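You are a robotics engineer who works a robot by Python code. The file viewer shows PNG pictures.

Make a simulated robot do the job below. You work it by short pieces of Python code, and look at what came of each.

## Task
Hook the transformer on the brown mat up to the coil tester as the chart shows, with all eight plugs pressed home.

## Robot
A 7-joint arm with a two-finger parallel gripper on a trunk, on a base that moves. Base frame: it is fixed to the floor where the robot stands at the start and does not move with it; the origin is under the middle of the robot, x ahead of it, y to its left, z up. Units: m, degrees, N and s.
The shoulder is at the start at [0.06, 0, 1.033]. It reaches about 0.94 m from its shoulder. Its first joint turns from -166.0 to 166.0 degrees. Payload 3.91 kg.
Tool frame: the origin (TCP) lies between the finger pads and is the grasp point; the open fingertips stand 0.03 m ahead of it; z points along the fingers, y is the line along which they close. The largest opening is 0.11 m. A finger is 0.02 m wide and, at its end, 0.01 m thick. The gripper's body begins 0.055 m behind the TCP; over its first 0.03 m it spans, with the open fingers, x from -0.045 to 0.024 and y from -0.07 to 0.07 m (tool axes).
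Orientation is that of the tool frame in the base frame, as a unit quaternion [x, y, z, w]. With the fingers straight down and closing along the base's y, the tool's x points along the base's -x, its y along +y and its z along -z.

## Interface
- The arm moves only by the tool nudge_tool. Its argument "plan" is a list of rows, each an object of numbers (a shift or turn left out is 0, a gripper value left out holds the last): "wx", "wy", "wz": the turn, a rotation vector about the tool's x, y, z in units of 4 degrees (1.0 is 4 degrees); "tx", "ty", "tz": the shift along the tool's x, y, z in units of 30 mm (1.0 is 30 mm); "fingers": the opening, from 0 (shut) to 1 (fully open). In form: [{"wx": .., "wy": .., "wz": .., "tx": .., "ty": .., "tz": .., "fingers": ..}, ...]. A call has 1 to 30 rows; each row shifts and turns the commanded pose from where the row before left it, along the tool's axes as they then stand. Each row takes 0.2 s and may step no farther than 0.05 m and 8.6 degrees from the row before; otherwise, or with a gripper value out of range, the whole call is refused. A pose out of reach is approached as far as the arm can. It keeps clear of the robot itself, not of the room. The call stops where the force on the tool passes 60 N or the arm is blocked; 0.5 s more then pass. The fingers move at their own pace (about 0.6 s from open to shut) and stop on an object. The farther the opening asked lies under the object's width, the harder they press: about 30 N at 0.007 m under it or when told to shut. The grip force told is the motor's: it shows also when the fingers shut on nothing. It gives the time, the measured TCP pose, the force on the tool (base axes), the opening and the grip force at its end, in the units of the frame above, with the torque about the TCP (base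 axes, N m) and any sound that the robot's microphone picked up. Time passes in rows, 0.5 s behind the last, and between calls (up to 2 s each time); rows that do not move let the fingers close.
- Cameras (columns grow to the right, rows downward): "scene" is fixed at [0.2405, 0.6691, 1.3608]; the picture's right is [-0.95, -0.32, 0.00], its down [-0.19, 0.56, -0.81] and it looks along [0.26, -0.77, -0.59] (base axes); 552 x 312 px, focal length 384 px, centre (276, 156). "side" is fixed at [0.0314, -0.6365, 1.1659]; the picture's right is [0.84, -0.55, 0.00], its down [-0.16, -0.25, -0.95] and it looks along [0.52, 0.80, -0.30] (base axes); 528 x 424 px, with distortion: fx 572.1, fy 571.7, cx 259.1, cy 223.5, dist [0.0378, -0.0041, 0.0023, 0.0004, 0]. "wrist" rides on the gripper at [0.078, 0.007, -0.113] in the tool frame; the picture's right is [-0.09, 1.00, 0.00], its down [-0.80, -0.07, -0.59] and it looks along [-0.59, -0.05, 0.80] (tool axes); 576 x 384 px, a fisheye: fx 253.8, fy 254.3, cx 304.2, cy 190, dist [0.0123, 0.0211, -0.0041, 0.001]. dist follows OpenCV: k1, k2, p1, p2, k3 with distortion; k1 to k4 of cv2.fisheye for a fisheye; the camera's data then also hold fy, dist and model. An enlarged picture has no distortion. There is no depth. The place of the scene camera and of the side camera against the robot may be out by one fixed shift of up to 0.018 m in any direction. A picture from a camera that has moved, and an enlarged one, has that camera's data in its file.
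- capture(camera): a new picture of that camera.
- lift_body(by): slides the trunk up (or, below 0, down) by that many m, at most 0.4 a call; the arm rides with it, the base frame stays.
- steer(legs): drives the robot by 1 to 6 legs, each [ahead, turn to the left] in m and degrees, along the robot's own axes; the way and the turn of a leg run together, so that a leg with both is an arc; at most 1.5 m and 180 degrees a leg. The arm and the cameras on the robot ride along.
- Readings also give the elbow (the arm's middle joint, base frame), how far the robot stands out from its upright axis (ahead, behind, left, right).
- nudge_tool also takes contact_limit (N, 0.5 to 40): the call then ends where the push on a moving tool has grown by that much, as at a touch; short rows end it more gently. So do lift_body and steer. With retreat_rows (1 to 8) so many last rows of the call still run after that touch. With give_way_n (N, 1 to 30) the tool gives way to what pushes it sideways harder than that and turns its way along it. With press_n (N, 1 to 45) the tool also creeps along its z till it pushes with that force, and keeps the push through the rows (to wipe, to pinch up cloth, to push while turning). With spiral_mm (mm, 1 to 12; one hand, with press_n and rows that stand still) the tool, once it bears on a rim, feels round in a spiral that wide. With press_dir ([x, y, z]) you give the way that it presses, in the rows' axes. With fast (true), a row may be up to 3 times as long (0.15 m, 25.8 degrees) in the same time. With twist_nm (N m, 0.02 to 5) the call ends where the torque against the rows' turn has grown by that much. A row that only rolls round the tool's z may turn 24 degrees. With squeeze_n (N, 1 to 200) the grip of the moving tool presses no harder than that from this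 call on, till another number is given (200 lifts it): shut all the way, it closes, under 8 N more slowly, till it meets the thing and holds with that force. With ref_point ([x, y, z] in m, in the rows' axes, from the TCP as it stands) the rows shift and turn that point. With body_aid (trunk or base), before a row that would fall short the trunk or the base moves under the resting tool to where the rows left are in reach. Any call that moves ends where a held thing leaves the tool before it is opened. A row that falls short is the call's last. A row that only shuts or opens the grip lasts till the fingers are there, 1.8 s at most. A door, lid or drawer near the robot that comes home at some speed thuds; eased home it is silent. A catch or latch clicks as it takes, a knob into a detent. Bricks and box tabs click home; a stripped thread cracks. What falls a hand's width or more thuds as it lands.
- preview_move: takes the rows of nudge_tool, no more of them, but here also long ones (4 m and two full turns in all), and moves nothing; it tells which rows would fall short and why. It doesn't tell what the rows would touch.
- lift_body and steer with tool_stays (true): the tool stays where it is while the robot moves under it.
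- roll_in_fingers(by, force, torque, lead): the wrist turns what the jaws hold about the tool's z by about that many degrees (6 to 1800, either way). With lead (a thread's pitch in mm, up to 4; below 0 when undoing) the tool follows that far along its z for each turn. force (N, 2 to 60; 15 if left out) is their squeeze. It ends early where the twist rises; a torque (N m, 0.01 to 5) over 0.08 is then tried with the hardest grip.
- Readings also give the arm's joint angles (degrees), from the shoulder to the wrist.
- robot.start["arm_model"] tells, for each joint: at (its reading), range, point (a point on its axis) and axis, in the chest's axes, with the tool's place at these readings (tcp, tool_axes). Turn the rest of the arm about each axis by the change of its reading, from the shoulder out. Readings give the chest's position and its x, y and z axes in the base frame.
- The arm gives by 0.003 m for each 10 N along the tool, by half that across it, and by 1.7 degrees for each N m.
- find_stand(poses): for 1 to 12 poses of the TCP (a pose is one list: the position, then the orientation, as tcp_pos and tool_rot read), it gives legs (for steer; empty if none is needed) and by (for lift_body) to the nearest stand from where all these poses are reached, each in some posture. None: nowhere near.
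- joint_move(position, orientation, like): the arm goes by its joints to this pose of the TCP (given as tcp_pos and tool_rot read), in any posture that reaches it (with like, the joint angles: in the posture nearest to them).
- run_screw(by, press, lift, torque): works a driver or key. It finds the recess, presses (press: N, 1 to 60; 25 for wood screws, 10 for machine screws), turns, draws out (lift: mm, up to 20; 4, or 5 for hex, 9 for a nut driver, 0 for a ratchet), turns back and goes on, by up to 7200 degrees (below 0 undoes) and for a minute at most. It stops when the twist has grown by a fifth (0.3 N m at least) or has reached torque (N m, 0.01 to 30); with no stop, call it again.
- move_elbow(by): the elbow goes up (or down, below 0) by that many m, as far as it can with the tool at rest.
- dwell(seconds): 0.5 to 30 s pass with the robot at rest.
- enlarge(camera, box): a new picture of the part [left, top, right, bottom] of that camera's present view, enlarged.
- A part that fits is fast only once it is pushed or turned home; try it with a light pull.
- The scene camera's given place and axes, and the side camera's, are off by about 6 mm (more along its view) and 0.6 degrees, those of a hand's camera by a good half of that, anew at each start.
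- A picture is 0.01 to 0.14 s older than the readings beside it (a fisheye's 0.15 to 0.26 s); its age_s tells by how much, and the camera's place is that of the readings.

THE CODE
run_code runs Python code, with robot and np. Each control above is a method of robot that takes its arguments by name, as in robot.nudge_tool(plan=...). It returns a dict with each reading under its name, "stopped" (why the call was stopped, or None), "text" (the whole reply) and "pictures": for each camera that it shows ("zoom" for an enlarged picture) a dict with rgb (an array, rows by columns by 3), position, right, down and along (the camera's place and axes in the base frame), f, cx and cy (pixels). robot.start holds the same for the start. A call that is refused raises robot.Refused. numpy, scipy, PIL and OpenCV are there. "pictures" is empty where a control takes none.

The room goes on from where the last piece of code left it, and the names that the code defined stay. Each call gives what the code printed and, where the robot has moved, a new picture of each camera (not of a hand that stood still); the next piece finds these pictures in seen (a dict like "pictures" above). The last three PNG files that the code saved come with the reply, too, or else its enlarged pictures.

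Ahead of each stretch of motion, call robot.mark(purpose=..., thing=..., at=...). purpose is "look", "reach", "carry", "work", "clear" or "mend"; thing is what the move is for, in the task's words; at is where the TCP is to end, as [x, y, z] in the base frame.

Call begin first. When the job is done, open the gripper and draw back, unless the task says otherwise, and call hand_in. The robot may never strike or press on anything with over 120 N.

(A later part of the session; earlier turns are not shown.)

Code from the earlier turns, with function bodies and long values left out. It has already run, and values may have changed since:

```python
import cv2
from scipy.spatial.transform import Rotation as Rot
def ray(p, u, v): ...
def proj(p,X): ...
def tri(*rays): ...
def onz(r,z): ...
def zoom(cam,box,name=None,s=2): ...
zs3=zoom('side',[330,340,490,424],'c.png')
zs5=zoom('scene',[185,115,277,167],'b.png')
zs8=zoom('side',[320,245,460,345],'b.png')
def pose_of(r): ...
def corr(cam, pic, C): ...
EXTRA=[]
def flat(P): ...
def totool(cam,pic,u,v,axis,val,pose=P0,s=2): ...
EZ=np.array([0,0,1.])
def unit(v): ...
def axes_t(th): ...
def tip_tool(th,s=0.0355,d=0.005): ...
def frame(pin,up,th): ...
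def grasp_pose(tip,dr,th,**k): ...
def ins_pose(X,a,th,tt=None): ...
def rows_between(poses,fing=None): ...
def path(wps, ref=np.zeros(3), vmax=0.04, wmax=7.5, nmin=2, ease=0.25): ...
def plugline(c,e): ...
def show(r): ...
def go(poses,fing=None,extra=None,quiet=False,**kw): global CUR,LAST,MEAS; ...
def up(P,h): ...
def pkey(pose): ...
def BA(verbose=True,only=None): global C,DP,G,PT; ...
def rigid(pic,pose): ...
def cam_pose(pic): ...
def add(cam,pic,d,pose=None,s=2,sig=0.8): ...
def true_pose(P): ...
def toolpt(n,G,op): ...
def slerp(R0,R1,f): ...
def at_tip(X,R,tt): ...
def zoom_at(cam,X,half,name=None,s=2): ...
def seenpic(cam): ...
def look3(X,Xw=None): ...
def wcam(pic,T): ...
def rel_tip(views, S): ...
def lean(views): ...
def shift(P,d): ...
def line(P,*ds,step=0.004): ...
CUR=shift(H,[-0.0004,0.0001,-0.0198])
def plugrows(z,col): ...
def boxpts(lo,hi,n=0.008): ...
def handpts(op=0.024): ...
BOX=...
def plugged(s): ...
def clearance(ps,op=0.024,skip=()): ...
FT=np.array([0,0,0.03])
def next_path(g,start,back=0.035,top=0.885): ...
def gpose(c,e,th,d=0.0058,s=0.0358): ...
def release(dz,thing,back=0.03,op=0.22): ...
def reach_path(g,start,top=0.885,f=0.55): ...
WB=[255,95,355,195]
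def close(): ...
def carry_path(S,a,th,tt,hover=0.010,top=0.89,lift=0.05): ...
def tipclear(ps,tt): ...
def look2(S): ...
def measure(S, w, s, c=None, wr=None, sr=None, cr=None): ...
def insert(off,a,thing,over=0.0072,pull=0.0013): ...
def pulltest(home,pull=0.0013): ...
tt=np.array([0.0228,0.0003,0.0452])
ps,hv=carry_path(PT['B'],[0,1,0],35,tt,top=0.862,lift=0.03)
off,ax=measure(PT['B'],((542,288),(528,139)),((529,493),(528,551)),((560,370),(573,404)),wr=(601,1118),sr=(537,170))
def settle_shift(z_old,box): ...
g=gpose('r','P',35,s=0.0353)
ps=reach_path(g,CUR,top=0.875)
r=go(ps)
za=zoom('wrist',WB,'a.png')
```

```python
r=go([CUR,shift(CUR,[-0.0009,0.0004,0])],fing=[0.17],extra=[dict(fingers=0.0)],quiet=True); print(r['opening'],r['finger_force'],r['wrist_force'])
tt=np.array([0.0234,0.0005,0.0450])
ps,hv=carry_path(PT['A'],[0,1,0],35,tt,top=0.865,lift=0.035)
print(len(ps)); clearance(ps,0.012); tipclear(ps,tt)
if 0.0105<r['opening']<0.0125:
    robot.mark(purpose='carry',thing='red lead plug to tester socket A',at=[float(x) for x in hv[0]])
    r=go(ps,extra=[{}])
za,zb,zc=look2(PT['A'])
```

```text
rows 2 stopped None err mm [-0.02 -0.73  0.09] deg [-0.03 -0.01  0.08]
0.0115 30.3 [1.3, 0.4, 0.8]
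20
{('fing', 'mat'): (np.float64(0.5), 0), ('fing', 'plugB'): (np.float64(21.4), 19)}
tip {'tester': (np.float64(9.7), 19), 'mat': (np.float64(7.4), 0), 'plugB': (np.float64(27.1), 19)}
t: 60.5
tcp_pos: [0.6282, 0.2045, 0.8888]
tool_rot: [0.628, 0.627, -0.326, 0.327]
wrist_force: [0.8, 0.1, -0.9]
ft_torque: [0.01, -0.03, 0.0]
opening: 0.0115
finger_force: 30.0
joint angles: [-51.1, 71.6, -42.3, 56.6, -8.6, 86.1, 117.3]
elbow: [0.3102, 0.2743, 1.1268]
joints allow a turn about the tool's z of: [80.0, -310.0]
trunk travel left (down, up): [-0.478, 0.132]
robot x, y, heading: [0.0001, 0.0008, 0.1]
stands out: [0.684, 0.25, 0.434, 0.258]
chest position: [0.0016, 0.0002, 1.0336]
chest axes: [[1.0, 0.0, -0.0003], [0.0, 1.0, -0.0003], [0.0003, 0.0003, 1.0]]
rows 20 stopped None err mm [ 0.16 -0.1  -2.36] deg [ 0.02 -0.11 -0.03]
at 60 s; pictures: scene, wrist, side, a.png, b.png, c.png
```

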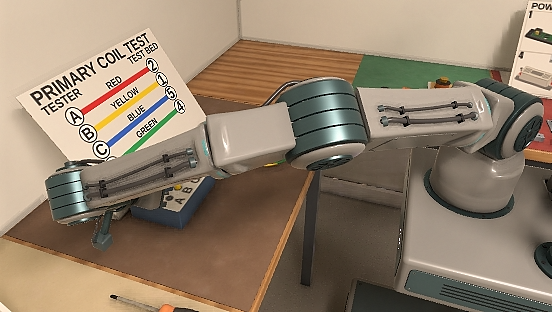

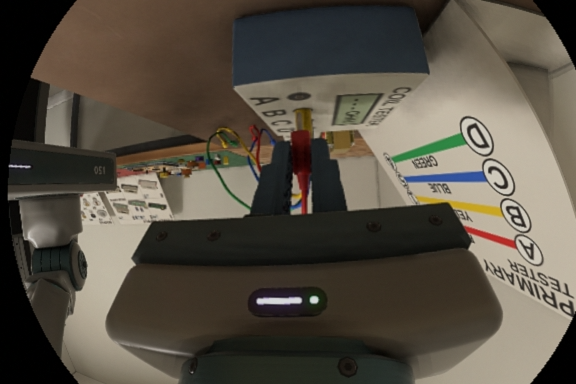

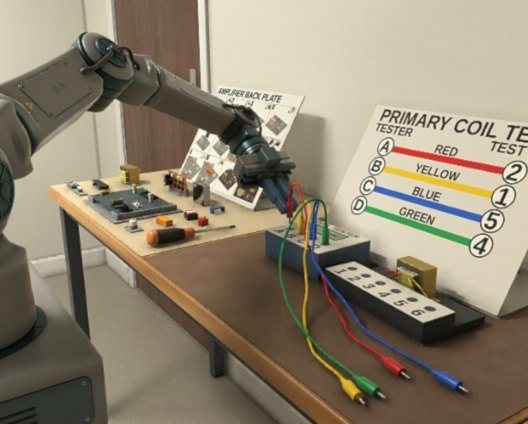

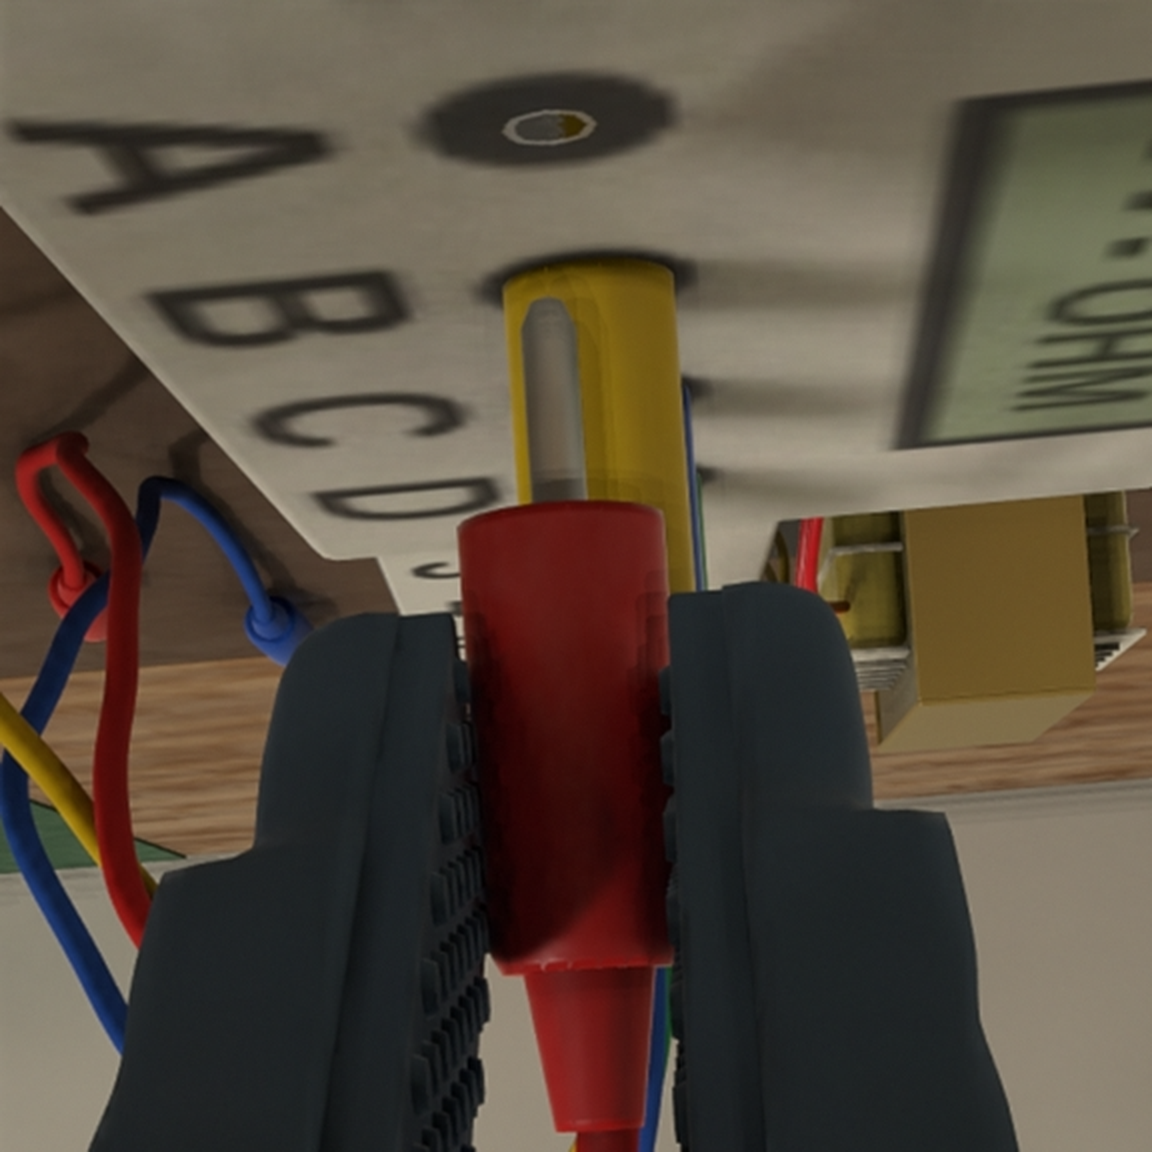

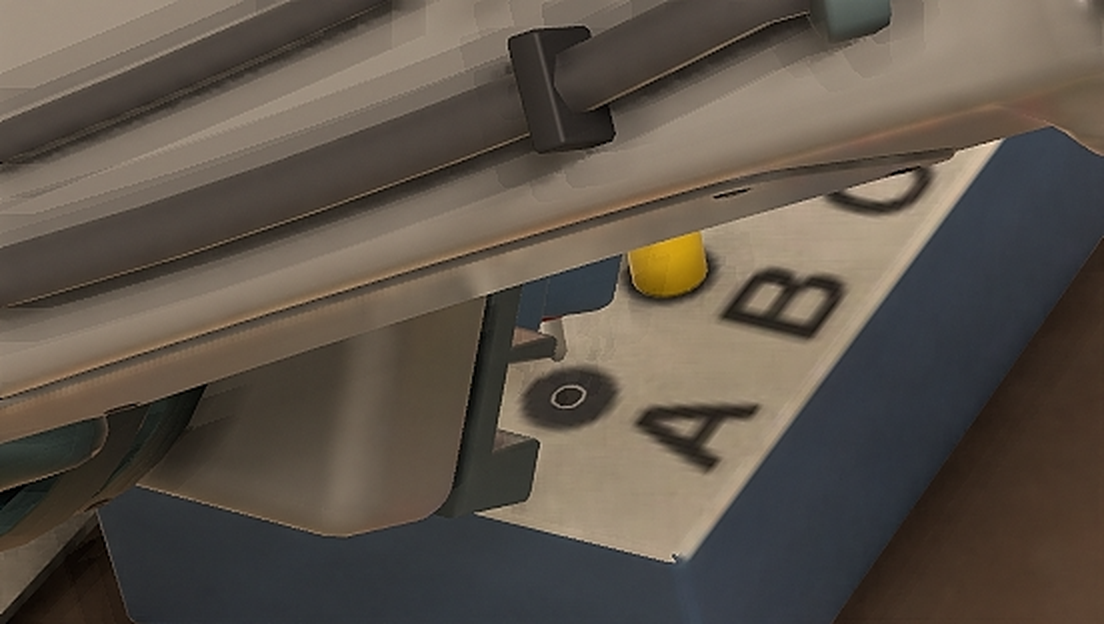

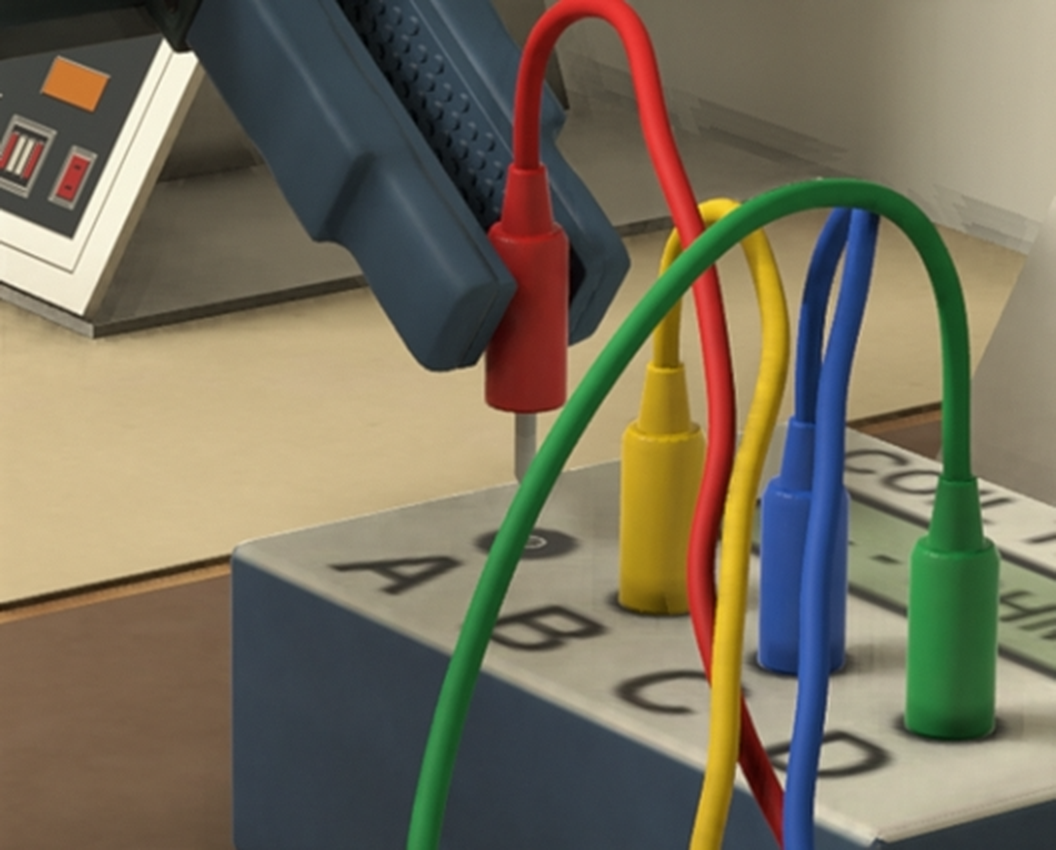

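```python
off,ax=measure(PT['A'],((547,299),(549,127)),((524.5,484),(528,542)),((560,359),(568,397)),wr=(600,1129),sr=(527,168))
settle_shift(za,[250,88,354,192])
if np.abs(off[:2]).max()<0.0018 and np.abs(np.degrees(ax[:2])).max()<2:
    home=insert(off+[0.0001,-0.0003,-0.0002],[0,1,0],'red lead plug into tester socket A')
    z1=zoom('wrist',[270,105,334,169],'a.png')
    if home is not None: pulltest(home,0.0015)
    z2=zoom('wrist',[270,105,334,169],'b.png'); zc=zoom('side',[230,180,480,424],'c.png')
```

```text
offset mm [-0.76  0.46  9.94] res [0.72 0.42 0.53]
   without 0 [-0.46  0.59  9.4 ]
   without 1 [-1.09  1.52 10.67]
   without 2 [-1.15 -0.75 10.15]
lean deg [-0.67 -0.55]
tip in tool (cmd) [ 0.0237 -0.0003  0.0447]
settled by px 0 0 1.0
rows 5 stopped None err mm [-0.2  -0.45  0.28] deg [-0.16 -0.15 -0.11]
entry [-0.6, -0.8, 4.1]
rows 8 stopped None err mm [-0.4   0.15  7.38] deg [-0.74 -0.29 -0.03]
press [-0.97, 1.66, 16.18] ['heard: snap']
rows 5 stopped None err mm [-0.3  -1.25 -1.02] deg [ 0.09 -0.11  0.15]
pull [-0.32, -0.11, -1.52] []
at 65 s; pictures: scene, wrist, side, a.png, b.png, c.png
```

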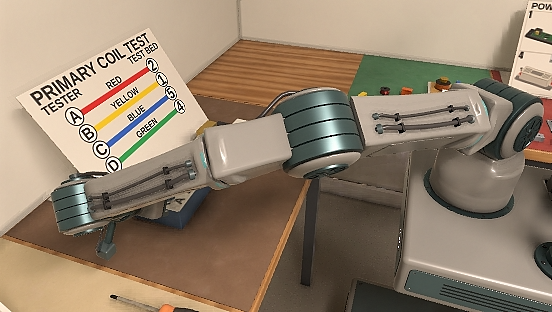

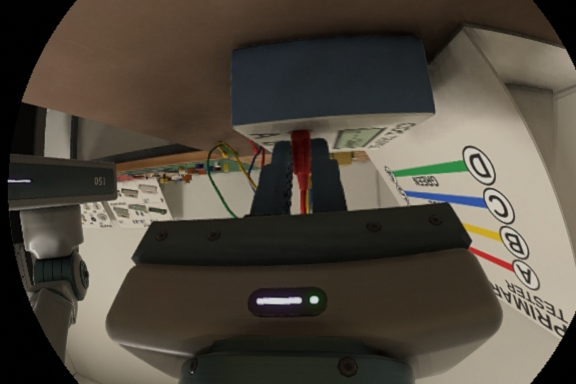

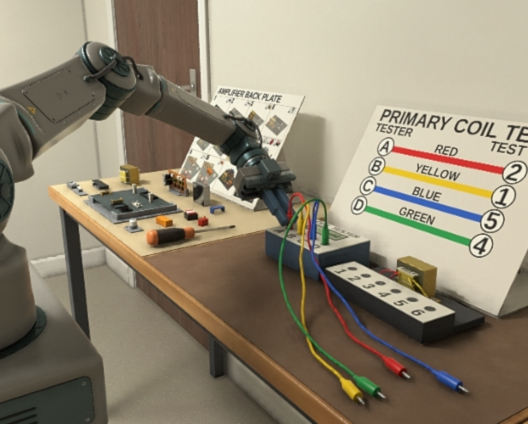

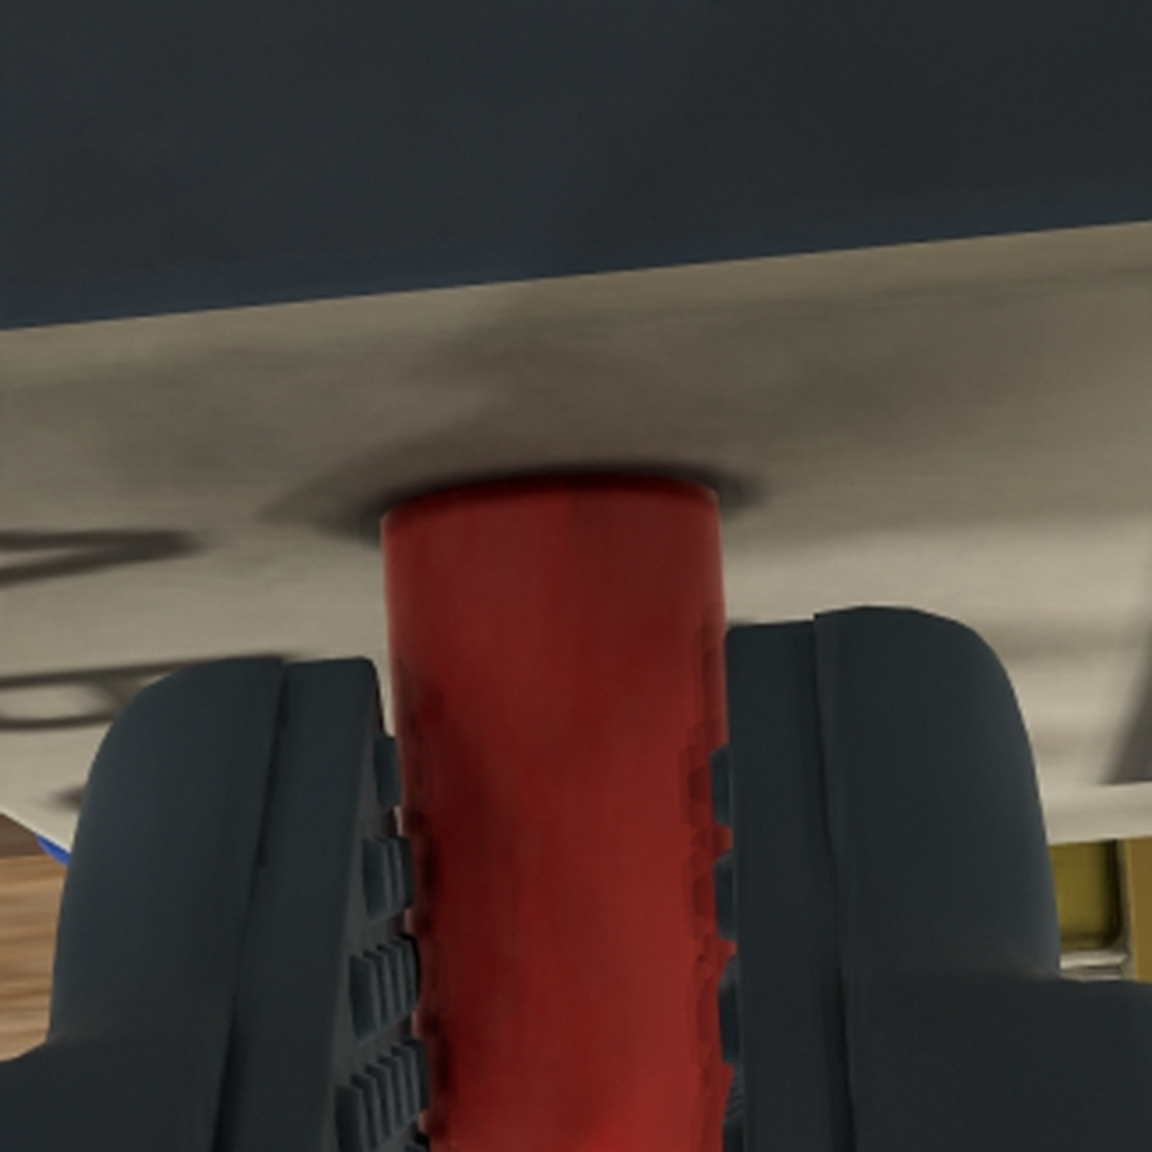

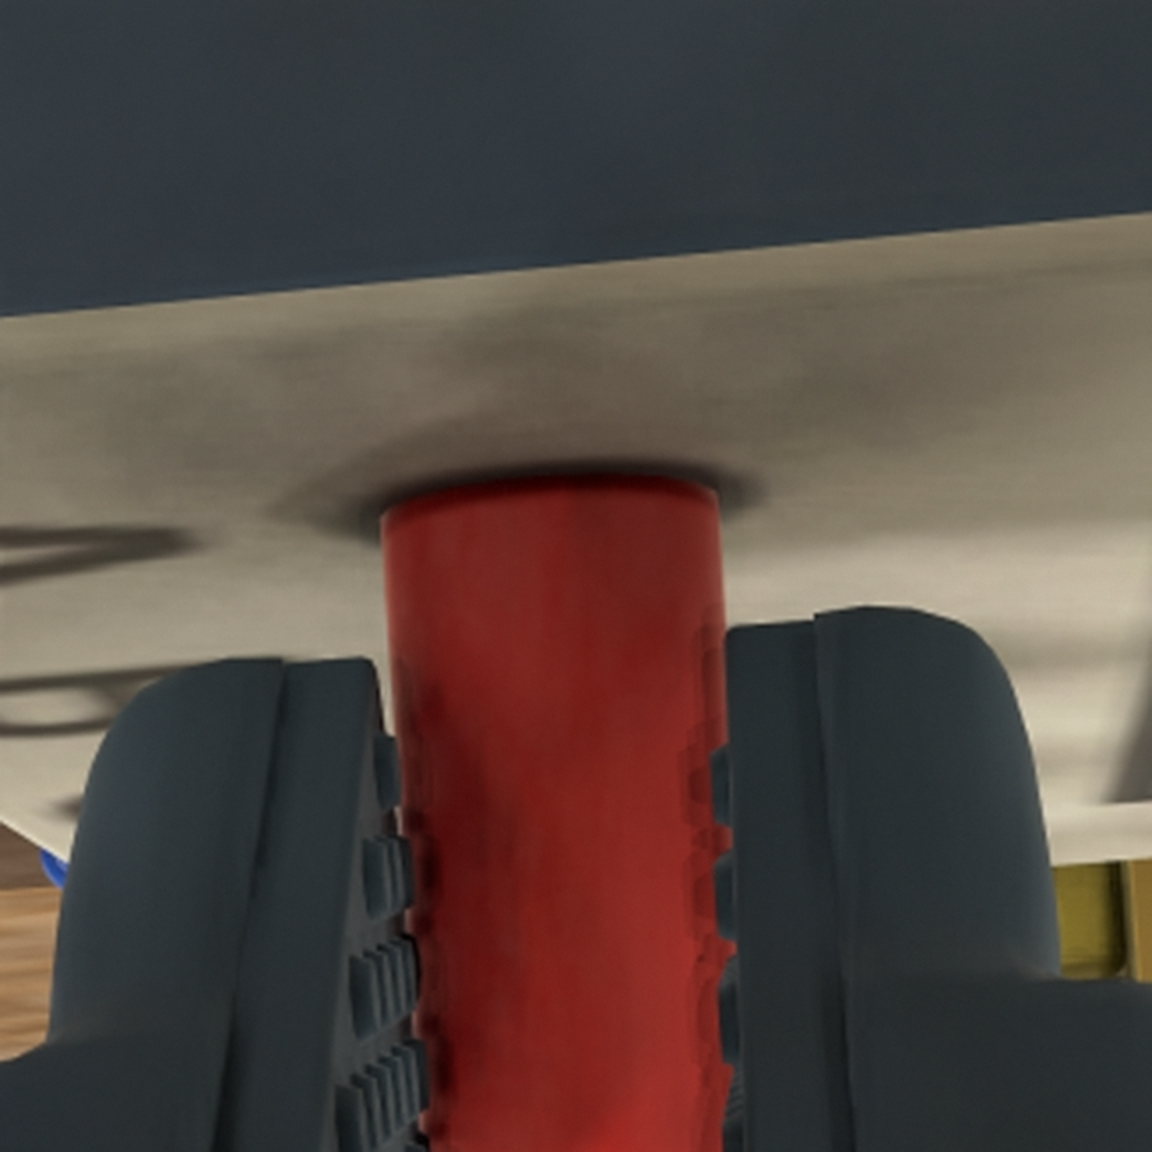

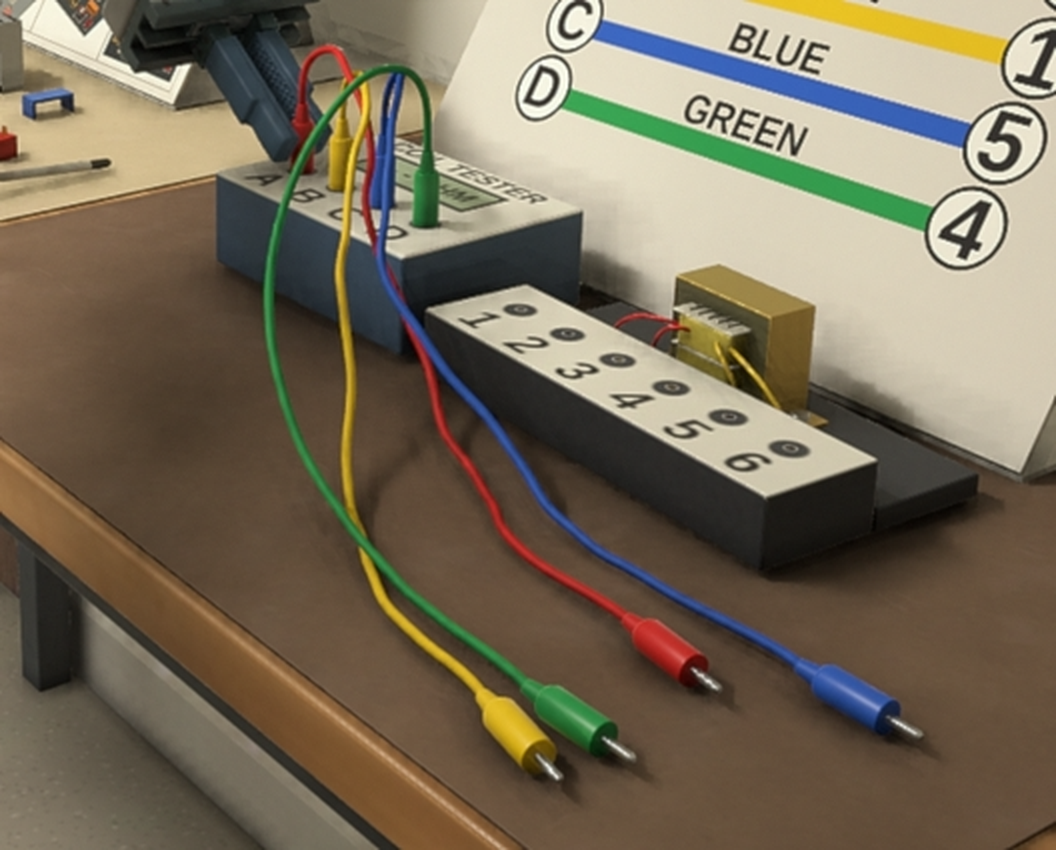

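```python
plugged('A')
zc=zoom('side',[325,350,415,424],'a.png')
zd=zoom('side',[375,340,485,410],'b.png')
q=corr('side',zs3,C)
for c,t,rr in (('y',(295,586),(83,440)),('g',(413,512),(206,373)),('r',(549,402),(342,277)),('b',(940,481),(701,347))):
    print(c,(onz(ray(q,t[0]/2,t[1]/2),0.7866)-PT[c+'Mt'])*1000,(onz(ray(q,rr[0]/2,rr[1]/2),0.7866)-PT[c+'Mr'])*1000)
```

```text
y [-0.0533 -0.2038  0.2228] [-0.3355  0.1575  0.0199]
g [-0.2474 -0.375   0.224 ] [-0.604  -0.1674  0.0297]
r [0.0675 0.1597 0.1409] [-0.4433 -0.0323  0.1045]
b [0.1083 0.1055 0.0932] [-0.2401 -0.0182 -0.0622]
at 65 s; pictures: a.png, b.png
```

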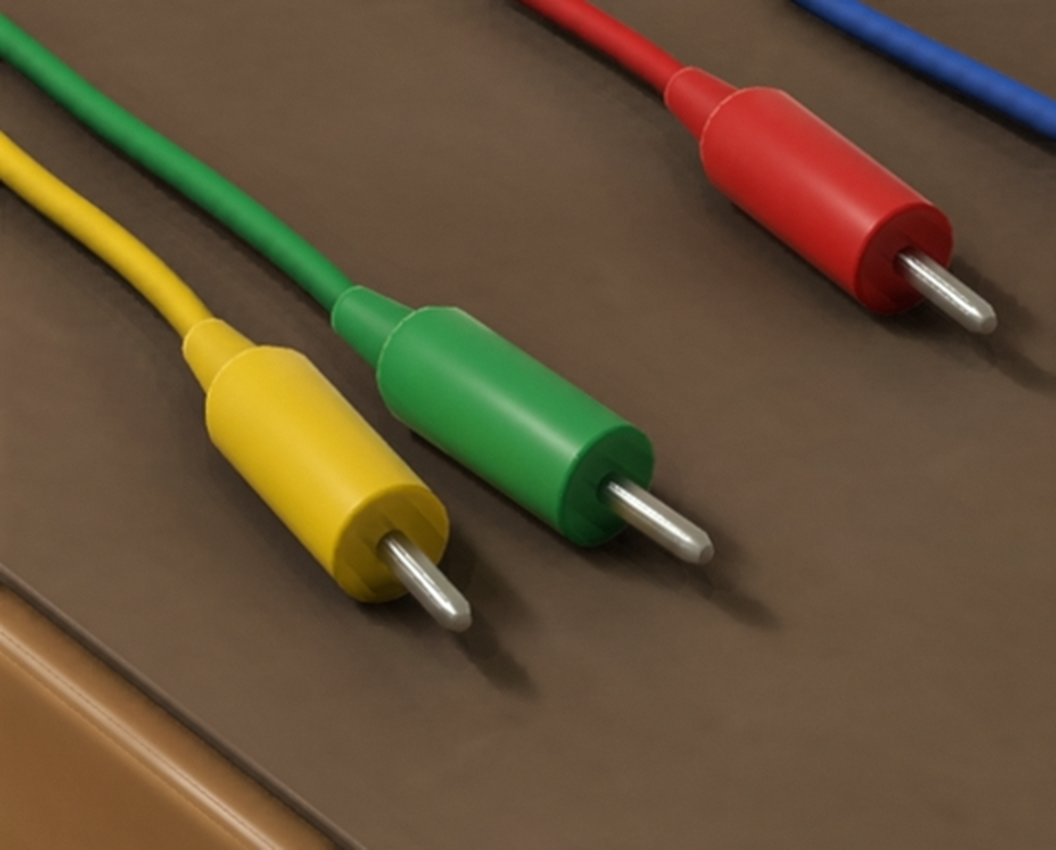

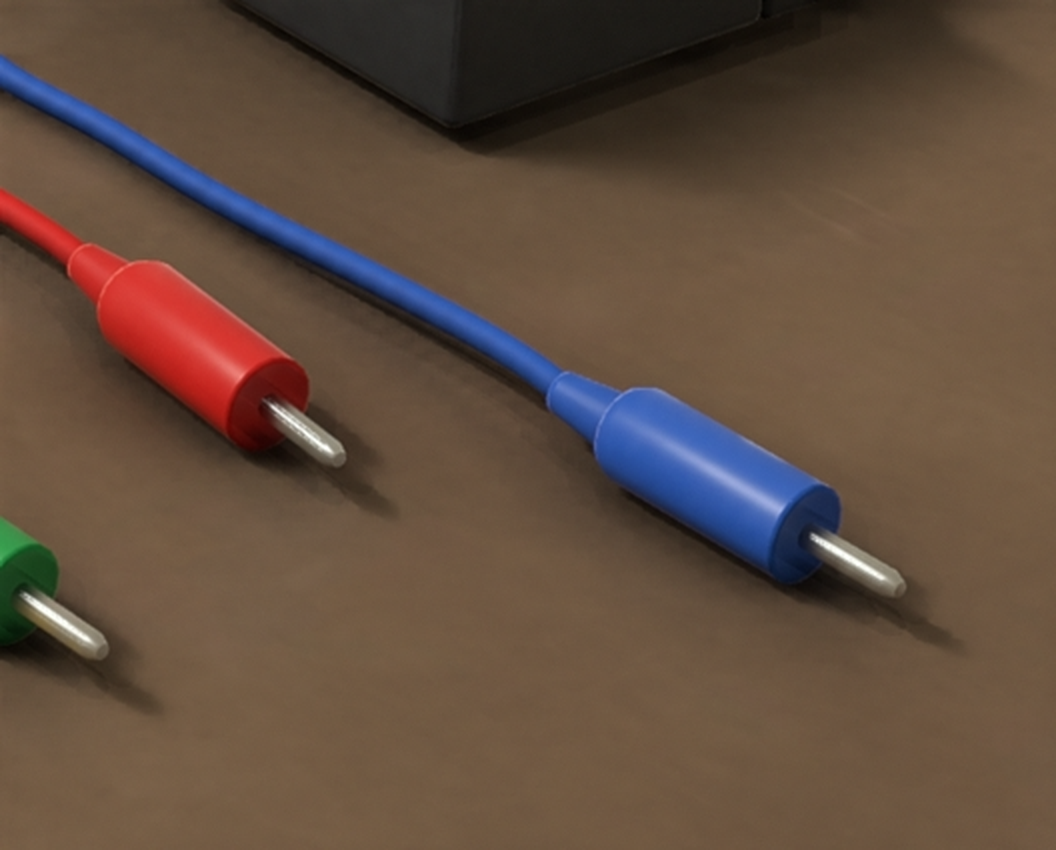

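```python
ZP=0.7866
def plug_from(cam,pic,t,rr,T=None):
    q=corr(cam,pic,C) if cam!='wrist' else wcam(pic,T)
    a=onz(ray(q,t[0]/2,t[1]/2),ZP); b=onz(ray(q,rr[0]/2,rr[1]/2),ZP)
    print(a,b,'len',round(np.linalg.norm(a-b)*1000,1),'az',round(np.degrees(np.arctan2((a-b)[0],-(a-b)[1])),1))
    return a,unit(a-b)
PL={}
PL['y']=plug_from('side',zc,(461,621),(207,346))
PL['g']=plug_from('side',zc,(705,553),(356,312))
PL['r']=plug_from('side',zc,(988,324),(689,92))
plug_from('side',zd,(339,459),(88,265))
PL['b']=plug_from('side',zd,(899,590),(568,393))
# lateral distance of the green plug's axis from the yellow's, along the yellow plug
ty,dy=PL['y']; tg,dg=PL['g']; n=np.cross(EZ,dy); n*=np.sign(n[0])
for s in (0.014,0.02,0.03,0.041,0.051):
    X=tg-dg*s; print('green s',s,'at yellow s',round((ty-X)@dy*1000,1),'lateral',round((X-ty)@n*1000,1))
```

```text
[ 0.4188 -0.2471  0.7866] [ 0.4296 -0.1976  0.7866] len 50.7 az -12.3
[ 0.4465 -0.2522  0.7866] [ 0.4467 -0.2014  0.7866] len 50.7 az -0.3
[ 0.4999 -0.2395  0.7866] [ 0.5069 -0.1892  0.7866] len 50.8 az -8.0
[ 0.5    -0.2396  0.7866] [ 0.5069 -0.1893  0.7866] len 50.7 az -7.8
[ 0.5345 -0.296   0.7866] [ 0.5354 -0.2452  0.7866] len 50.8 az -1.0
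green s 0.014 at yellow s 14.6 lateral 25.2
green s 0.02 at yellow s 20.5 lateral 23.9
green s 0.03 at yellow s 30.3 lateral 21.8
green s 0.041 at yellow s 41.0 lateral 19.6
green s 0.051 at yellow s 50.8 lateral 17.5
at 65 s; pictures: none, as the robot has not moved
```

```python
TH=40
def gp(c,s=0.035,d=0.0056,side=0.0):
    t,dr=PL[c]; n=np.cross(EZ,dr); n*=np.sign(n[0])
    P=grasp_pose(t,dr,TH,d=d,s=s); return (P[0]+n*side,P[1])
def swing_twist(R0,R1,sign):
    z0,z1=R0[:,2],R1[:,2]; axs=np.cross(z0,z1); sw=unit(axs)*np.arctan2(np.linalg.norm(axs),z0@z1)
    Rr=(Rot.from_rotvec(sw).as_matrix()@R0).T@R1; tw=np.arctan2(Rr[1,0],Rr[0,0])
    if np.sign(tw)!=sign: tw+=sign*2*np.pi
    return (lambda fs,ft: Rot.from_rotvec(sw*fs).as_matrix()@R0@Rot.from_rotvec([0,0,tw*ft]).as_matrix()),np.degrees(tw)
gA=gp('y',s=0.004,side=-0.0017); gB=gp('y')
B0=(CUR[0]+[0,0,-0.001]-CUR[1][:,2]*0.03,CUR[1])
f,tw=swing_twist(B0[1],gA[1],-1); print(tw)
XA=gA[0]+gA[1]@FT; print(XA)
def flip_path(B0):
    wps=[B0,at_tip([0.575,0.225,0.915],f(0.3,0.12),FT),at_tip([0.48,0.13,0.94],f(0.7,0.38),FT),at_tip([0.425,-0.04,0.925],f(1,0.68),FT),at_tip(XA+[0,0.04,0.075],f(1,0.93),FT),up(gA,0.02)]
    return path(wps,ref=FT,vmax=0.045,wmax=8.3,ease=0.13)
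ps=flip_path(B0); print(len(ps))
BOX['arcs']=([0.56,0.0,0.78],[0.64,0.185,0.925]); BOX['arcs2']=([0.46,-0.08,0.78],[0.56,0.06,0.87])
clearance(ps)
rows=rows_between([CUR]+ps)
print(max(np.linalg.norm([r['wx'],r['wy'],r['wz']])*4 for r in rows),max(np.linalg.norm([r['tx'],r['ty'],r['tz']])*30 for r in rows))
print(robot.preview_move(plan=rows[:30])['text'])
for s in '1245':
    print(s,end=' '); clearance([ins_pose(PT[s]-[0,0,0.014],[0,-1,0],TH,tip_tool(TH,0.035,0.0068))],0.012)
```

```text
-171.62974173388497
[ 0.4164 -0.2503  0.7874]
26
{('fing', 'tester'): (np.float64(23.2), 0), ('fing', 'mat'): (np.float64(20.7), 25), ('fing', 'plugA'): (np.float64(11.6), 0), ('fing', 'arcs'): (np.float64(13.7), 0)}
7.997668865363206 35.70828715200437
every row is in reach
1 {('fing', 'bed'): (np.float64(5.1), 0), ('fing', 'xf'): (np.float64(12.2), 0), ('fing', 'arcs'): (np.float64(0.0), 0), ('body', 'xf'): (np.float64(20.5), 0), ('body', 'arcs2'): (np.float64(10.9), 0), ('cam', 'bed'): (np.float64(18.3), 0)}
2 {('fing', 'bed'): (np.float64(5.1), 0), ('fing', 'xf'): (np.float64(4.9), 0), ('fing', 'arcs'): (np.float64(22.5), 0), ('body', 'xf'): (np.float64(20.4), 0), ('body', 'arcs2'): (np.float64(21.4), 0), ('cam', 'bed'): (np.float64(20.6), 0)}
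4 {('fing', 'bed'): (np.float64(5.1), 0), ('fing', 'xf'): (np.float64(9.2), 0)}
5 {('fing', 'bed'): (np.float64(5.1), 0), ('fing', 'xf'): (np.float64(17.8), 0)}
at 65 s; pictures: scene, wrist, side
```

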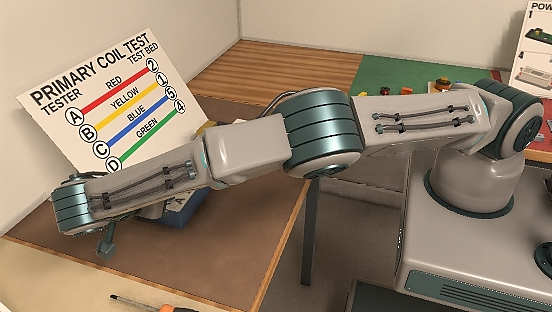

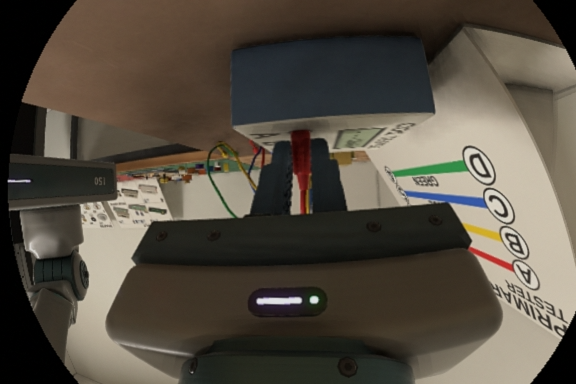

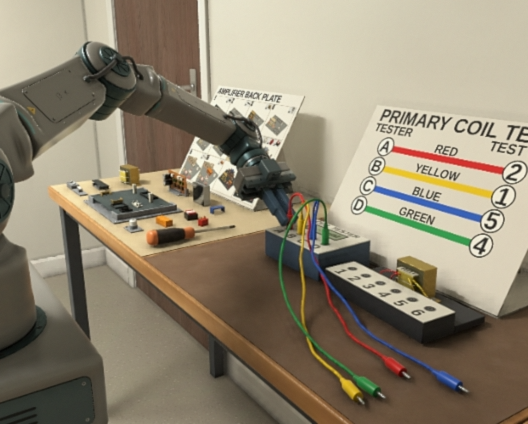

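```python
r=release(-0.001,'red lead plug in socket A'); print(r['opening'],r['wrist_force'])
ps=flip_path(CUR); n=len(ps)-1
robot.mark(purpose='reach',thing='yellow lead plug (test bed end)',at=[float(x) for x in gB[0]])
r=go(ps,fing=[None]*8+[0.175]*(n-8),extra=[{}])
P5=MEAS
za=zoom('wrist',[235,110,375,215],'a.png'); zb=zoom('scene',[265,90,357,150],'b.png'); zc=zoom('side',[305,330,415,424],'c.png')
for a,b in (((272,232),(577,222)),((322,243),None),((401,160),(706,286)),((355,150),(747,272))):
    pass
q5=corr('scene',zs5,C); q8=corr('side',zs8,C)
print(tri(ray(q5,322/2,243/2),ray(q8,577/2,222/2)),tri(ray(q5,401/2,160/2),ray(q8,706/2,286/2)))
```

```text
rows 5 stopped None err mm [-0.8  -0.92 -1.43] deg [ 0.09 -0.11  0.15]
0.0245 [0.2, -0.6, 0.0]
t: 71.8
tcp_pos: [0.4199, -0.2308, 0.8303]
tool_rot: [-0.589, 0.732, -0.214, -0.268]
wrist_force: [-0.1, 0.2, 0.0]
ft_torque: [0.0, 0.01, 0.03]
opening: 0.0198
finger_force: 0.0
joint angles: [-7.6, 41.2, -26.3, 125.1, -56.2, 28.1, -37.6]
elbow: [0.3359, 0.0204, 1.2995]
joints allow a turn about the tool's z of: [320.0, -150.0]
trunk travel left (down, up): [-0.478, 0.132]
robot x, y, heading: [0.0001, 0.0008, 0.1]
stands out: [0.508, 0.25, 0.258, 0.261]
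chest position: [-0.0008, 0.0, 1.0338]
chest axes: [[1.0, 0.0, 0.0001], [0.0, 1.0, -0.0002], [-0.0001, 0.0002, 1.0]]
rows 26 stopped None err mm [-0.59  0.66 -0.11] deg [-0.07  0.16 -0.15]
(array([ 0.6542, -0.0645,  0.8338]), [np.float64(0.00022322614640904296), np.float64(0.00022322614640909582)]) (array([ 0.6529, -0.1009,  0.833 ]), [np.float64(0.00014882159732520898), np.float64(0.00014882159732535516)])
at 72 s; pictures: scene, wrist, side, a.png, b.png, c.png
```

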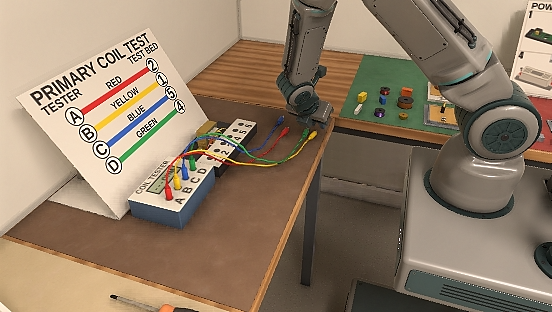

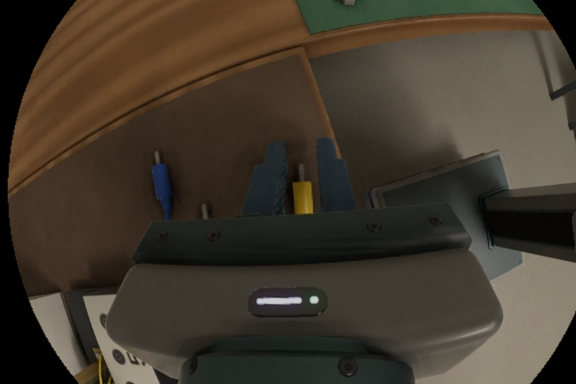

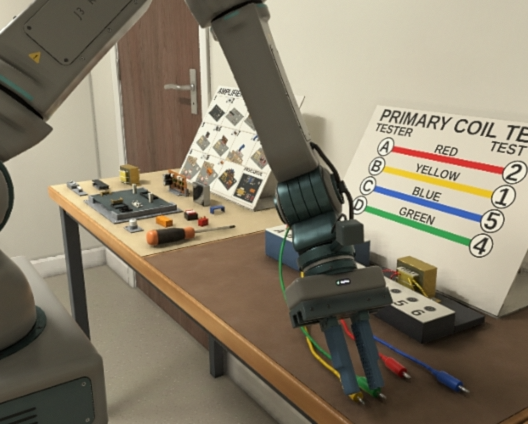

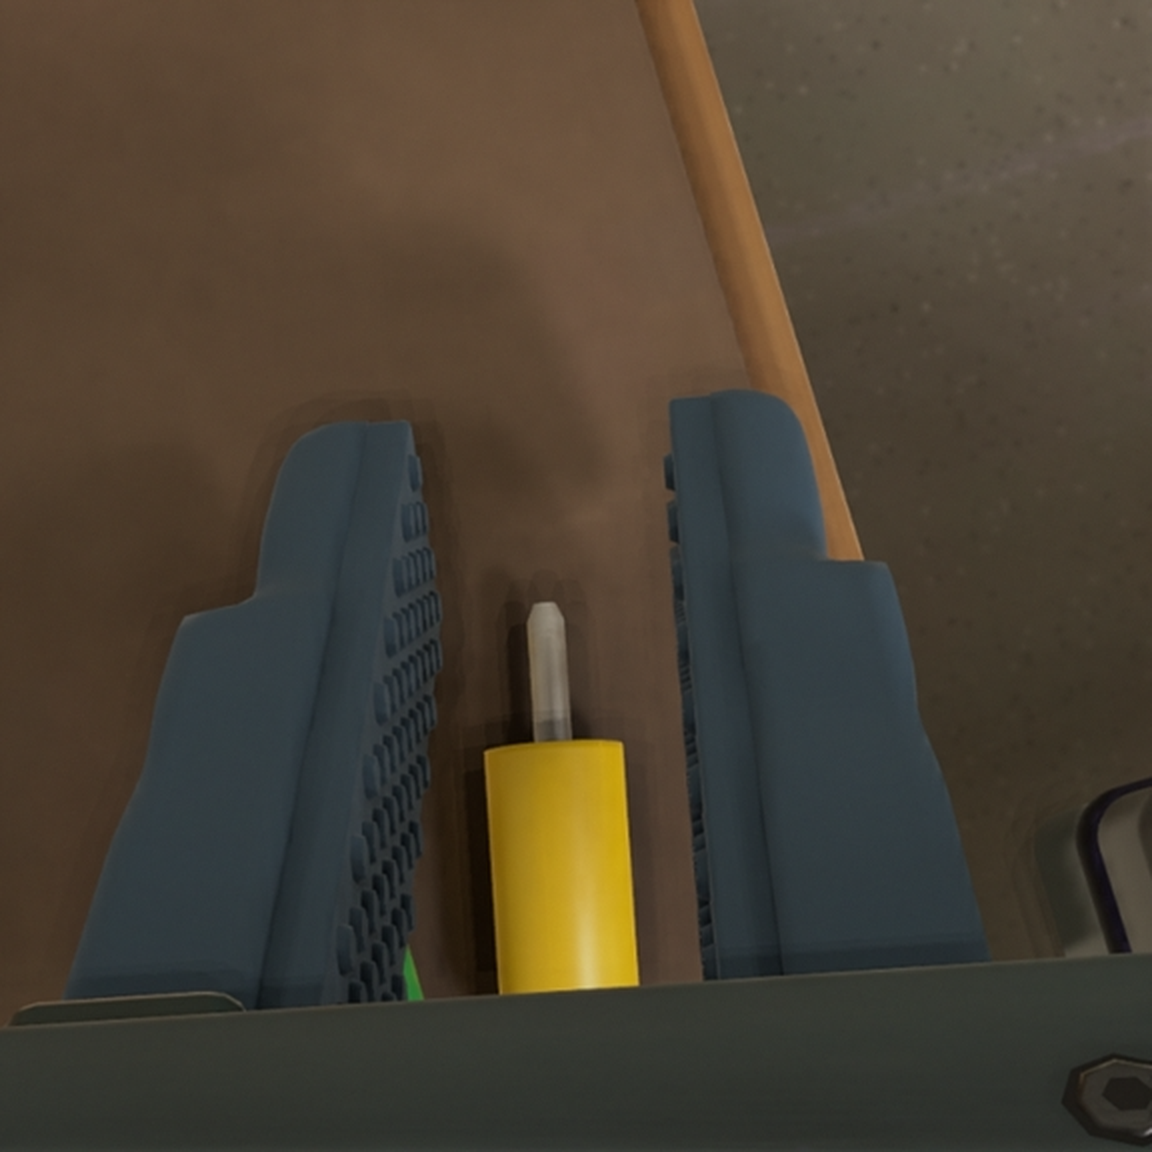

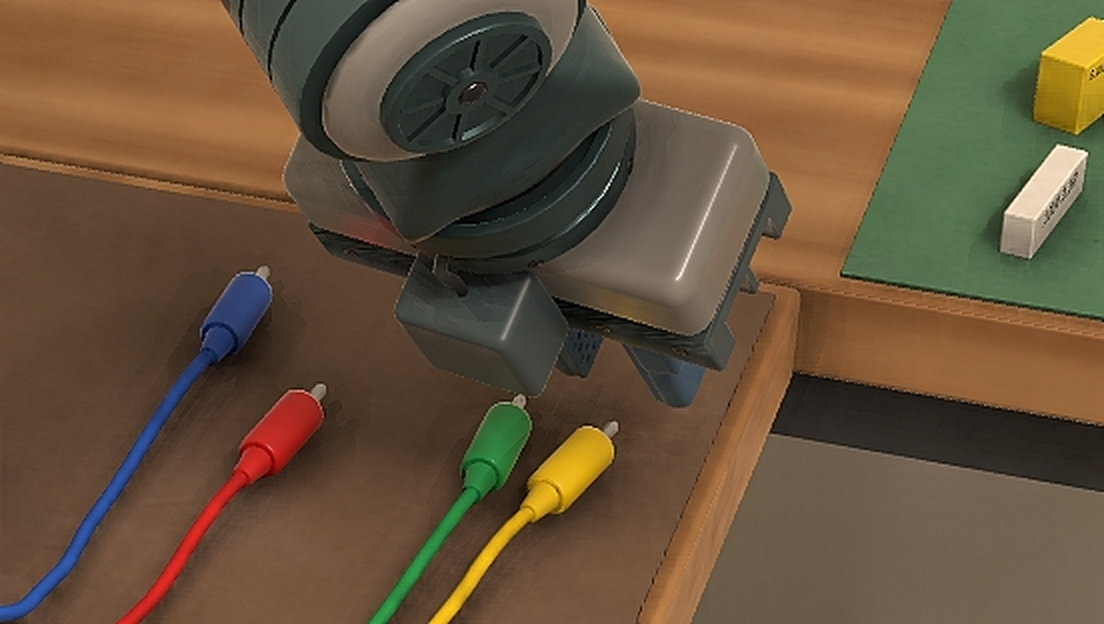

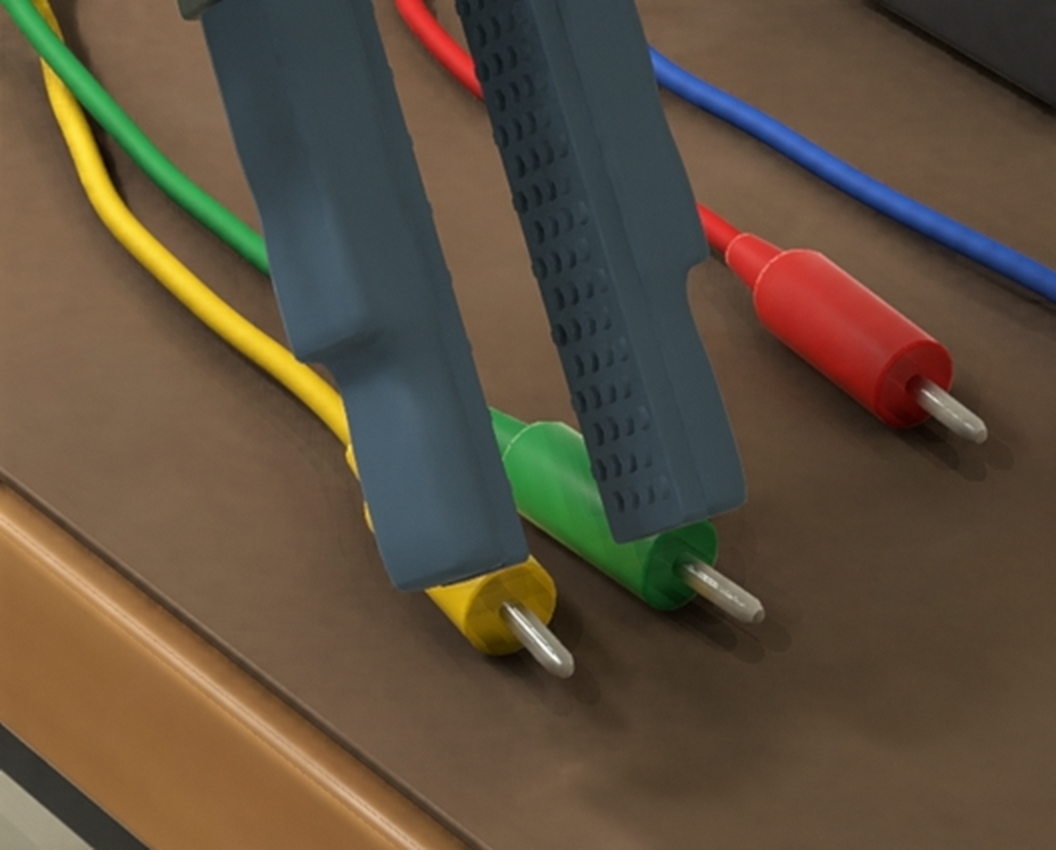

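```python
add('wrist',za,{'y2t':(544,602)},pose=P5,sig=1.0)
add('scene',zb,{'y2t':(614,424),'g2t':(521,397),'r2t':(321,386),'b2t':(264,268)},sig=1.2)
add('side',zc,{'y2t':(565,669),'g2t':(757,614),'r2t':(980,433)},sig=1.2)
add('side',zd,{'b2t':(899,590)},sig=1.2)
add('side',zc,{'@tip--':(616,543),'@tip++':(528,557)},pose=P5,sig=1.5)
EXTRA.append(lambda P:[(P[n][2]-P['yMt'][2])/0.0002 for n in ('y2t','g2t','r2t','b2t')])
BA(only=['y2t','g2t','r2t','b2t','1','2','4','5'])
T5=true_pose(P5); print('cmd-true',(CUR[0]-T5[0])*1000)
qw=wcam(za,T5)
a=onz(ray(qw,544/2,602/2),PT['y2t'][2]); b=onz(ray(qw,568/2,988/2),PT['y2t'][2]); print(a,np.degrees(np.arctan2((a-b)[0],-(a-b)[1])))
print('tip in tool',T5[1].T@(PT['y2t']-T5[0]))
```

```text
cost 55.0 432
pose [ 0.287  -0.2093  1.05  ] [-0.25  0.09 -0.2 ] [0.02 0.05 0.03]
pose [ 0.4199 -0.2308  0.8303] [ 0.08 -0.13 -0.42] [ 0.   -0.01 -0.  ]
pose [0.4642 0.2599 0.8093] [0.71 0.73 1.42] [-0.03 -0.02 -0.01]
pose [0.4648 0.256  0.8397] [-0.47 -0.27  0.34] [-0.15  0.12  0.03]
pose [0.4648 0.263  0.8126] [-0.37 -0.29 -0.45] [ 0.   -0.08 -0.03]
pose [0.6294 0.1026 0.8904] [ 0.41 -0.01 -0.16] [ 0.   -0.01  0.01]
1 [0.6267 0.0047 0.8163] [0.0004 0.0004 0.0004]
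2 [ 0.6249 -0.0292  0.8163] [0.0004 0.0004 0.0004]
4 [ 0.621  -0.0974  0.8163] [0.0004 0.0004 0.0004]
5 [ 0.6193 -0.1312  0.8163] [0.0005 0.0004 0.0004]
b2t [ 0.5347 -0.2956  0.7866] [0.0007 0.0006 0.0005]
g2t [ 0.4467 -0.2516  0.7867] [0.0006 0.0005 0.0005]
r2t [ 0.5003 -0.2388  0.7867] [0.0006 0.0006 0.0005]
y2t [ 0.4188 -0.2467  0.7866] [0.0004 0.0004 0.0005]
cmd-true [ 0.5037 -0.5351  0.5284]
[ 0.4188 -0.2467  0.7866] -12.718348481739117
tip in tool [-0.0159 -0.0024  0.0432]
at 72 s; pictures: none, as the robot has not moved
```

```python
PL['y']=(np.array([0.4188,-0.2467,ZP]),PL['y'][1])
bias=np.array([0.0005,-0.0005,0.0003])
gA=shift(gp('y',s=0.004,side=-0.0022),bias); gM=shift(gp('y',s=0.015,side=-0.0018),bias); gB=shift(gp('y',side=-0.0003),bias)
ps=path([CUR,up(gA,0.003),gM,gB],vmax=0.005,ease=0.1)
r=go(ps,contact_limit=4)
za=zoom('wrist',WB,'a.png'); zb=zoom('scene',[265,100,357,152],'b.png'); zc=zoom('side',[305,330,415,424],'c.png')
```

```text
t: 74.3
tcp_pos: [0.4282, -0.2025, 0.8113]
tool_rot: [-0.589, 0.732, -0.214, -0.268]
wrist_force: [-0.2, 0.4, 0.1]
ft_torque: [-0.03, 0.02, 0.02]
opening: 0.0197
finger_force: 0.1
joint angles: [-10.3, 44.1, -24.5, 124.2, -54.6, 28.9, -34.2]
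elbow: [0.3477, 0.0363, 1.2811]
joints allow a turn about the tool's z of: [320.0, -150.0]
trunk travel left (down, up): [-0.478, 0.132]
robot x, y, heading: [0.0001, 0.0008, 0.1]
stands out: [0.517, 0.25, 0.258, 0.258]
chest position: [-0.0007, -0.0001, 1.0338]
chest axes: [[1.0, 0.0, 0.0], [0.0, 1.0, -0.0001], [0.0, 0.0001, 1.0]]
rows 11 stopped None err mm [-0.71 -0.92  0.59] deg [-0.07  0.16 -0.15]
at 74 s; pictures: scene, wrist, side, a.png, b.png, c.png
```

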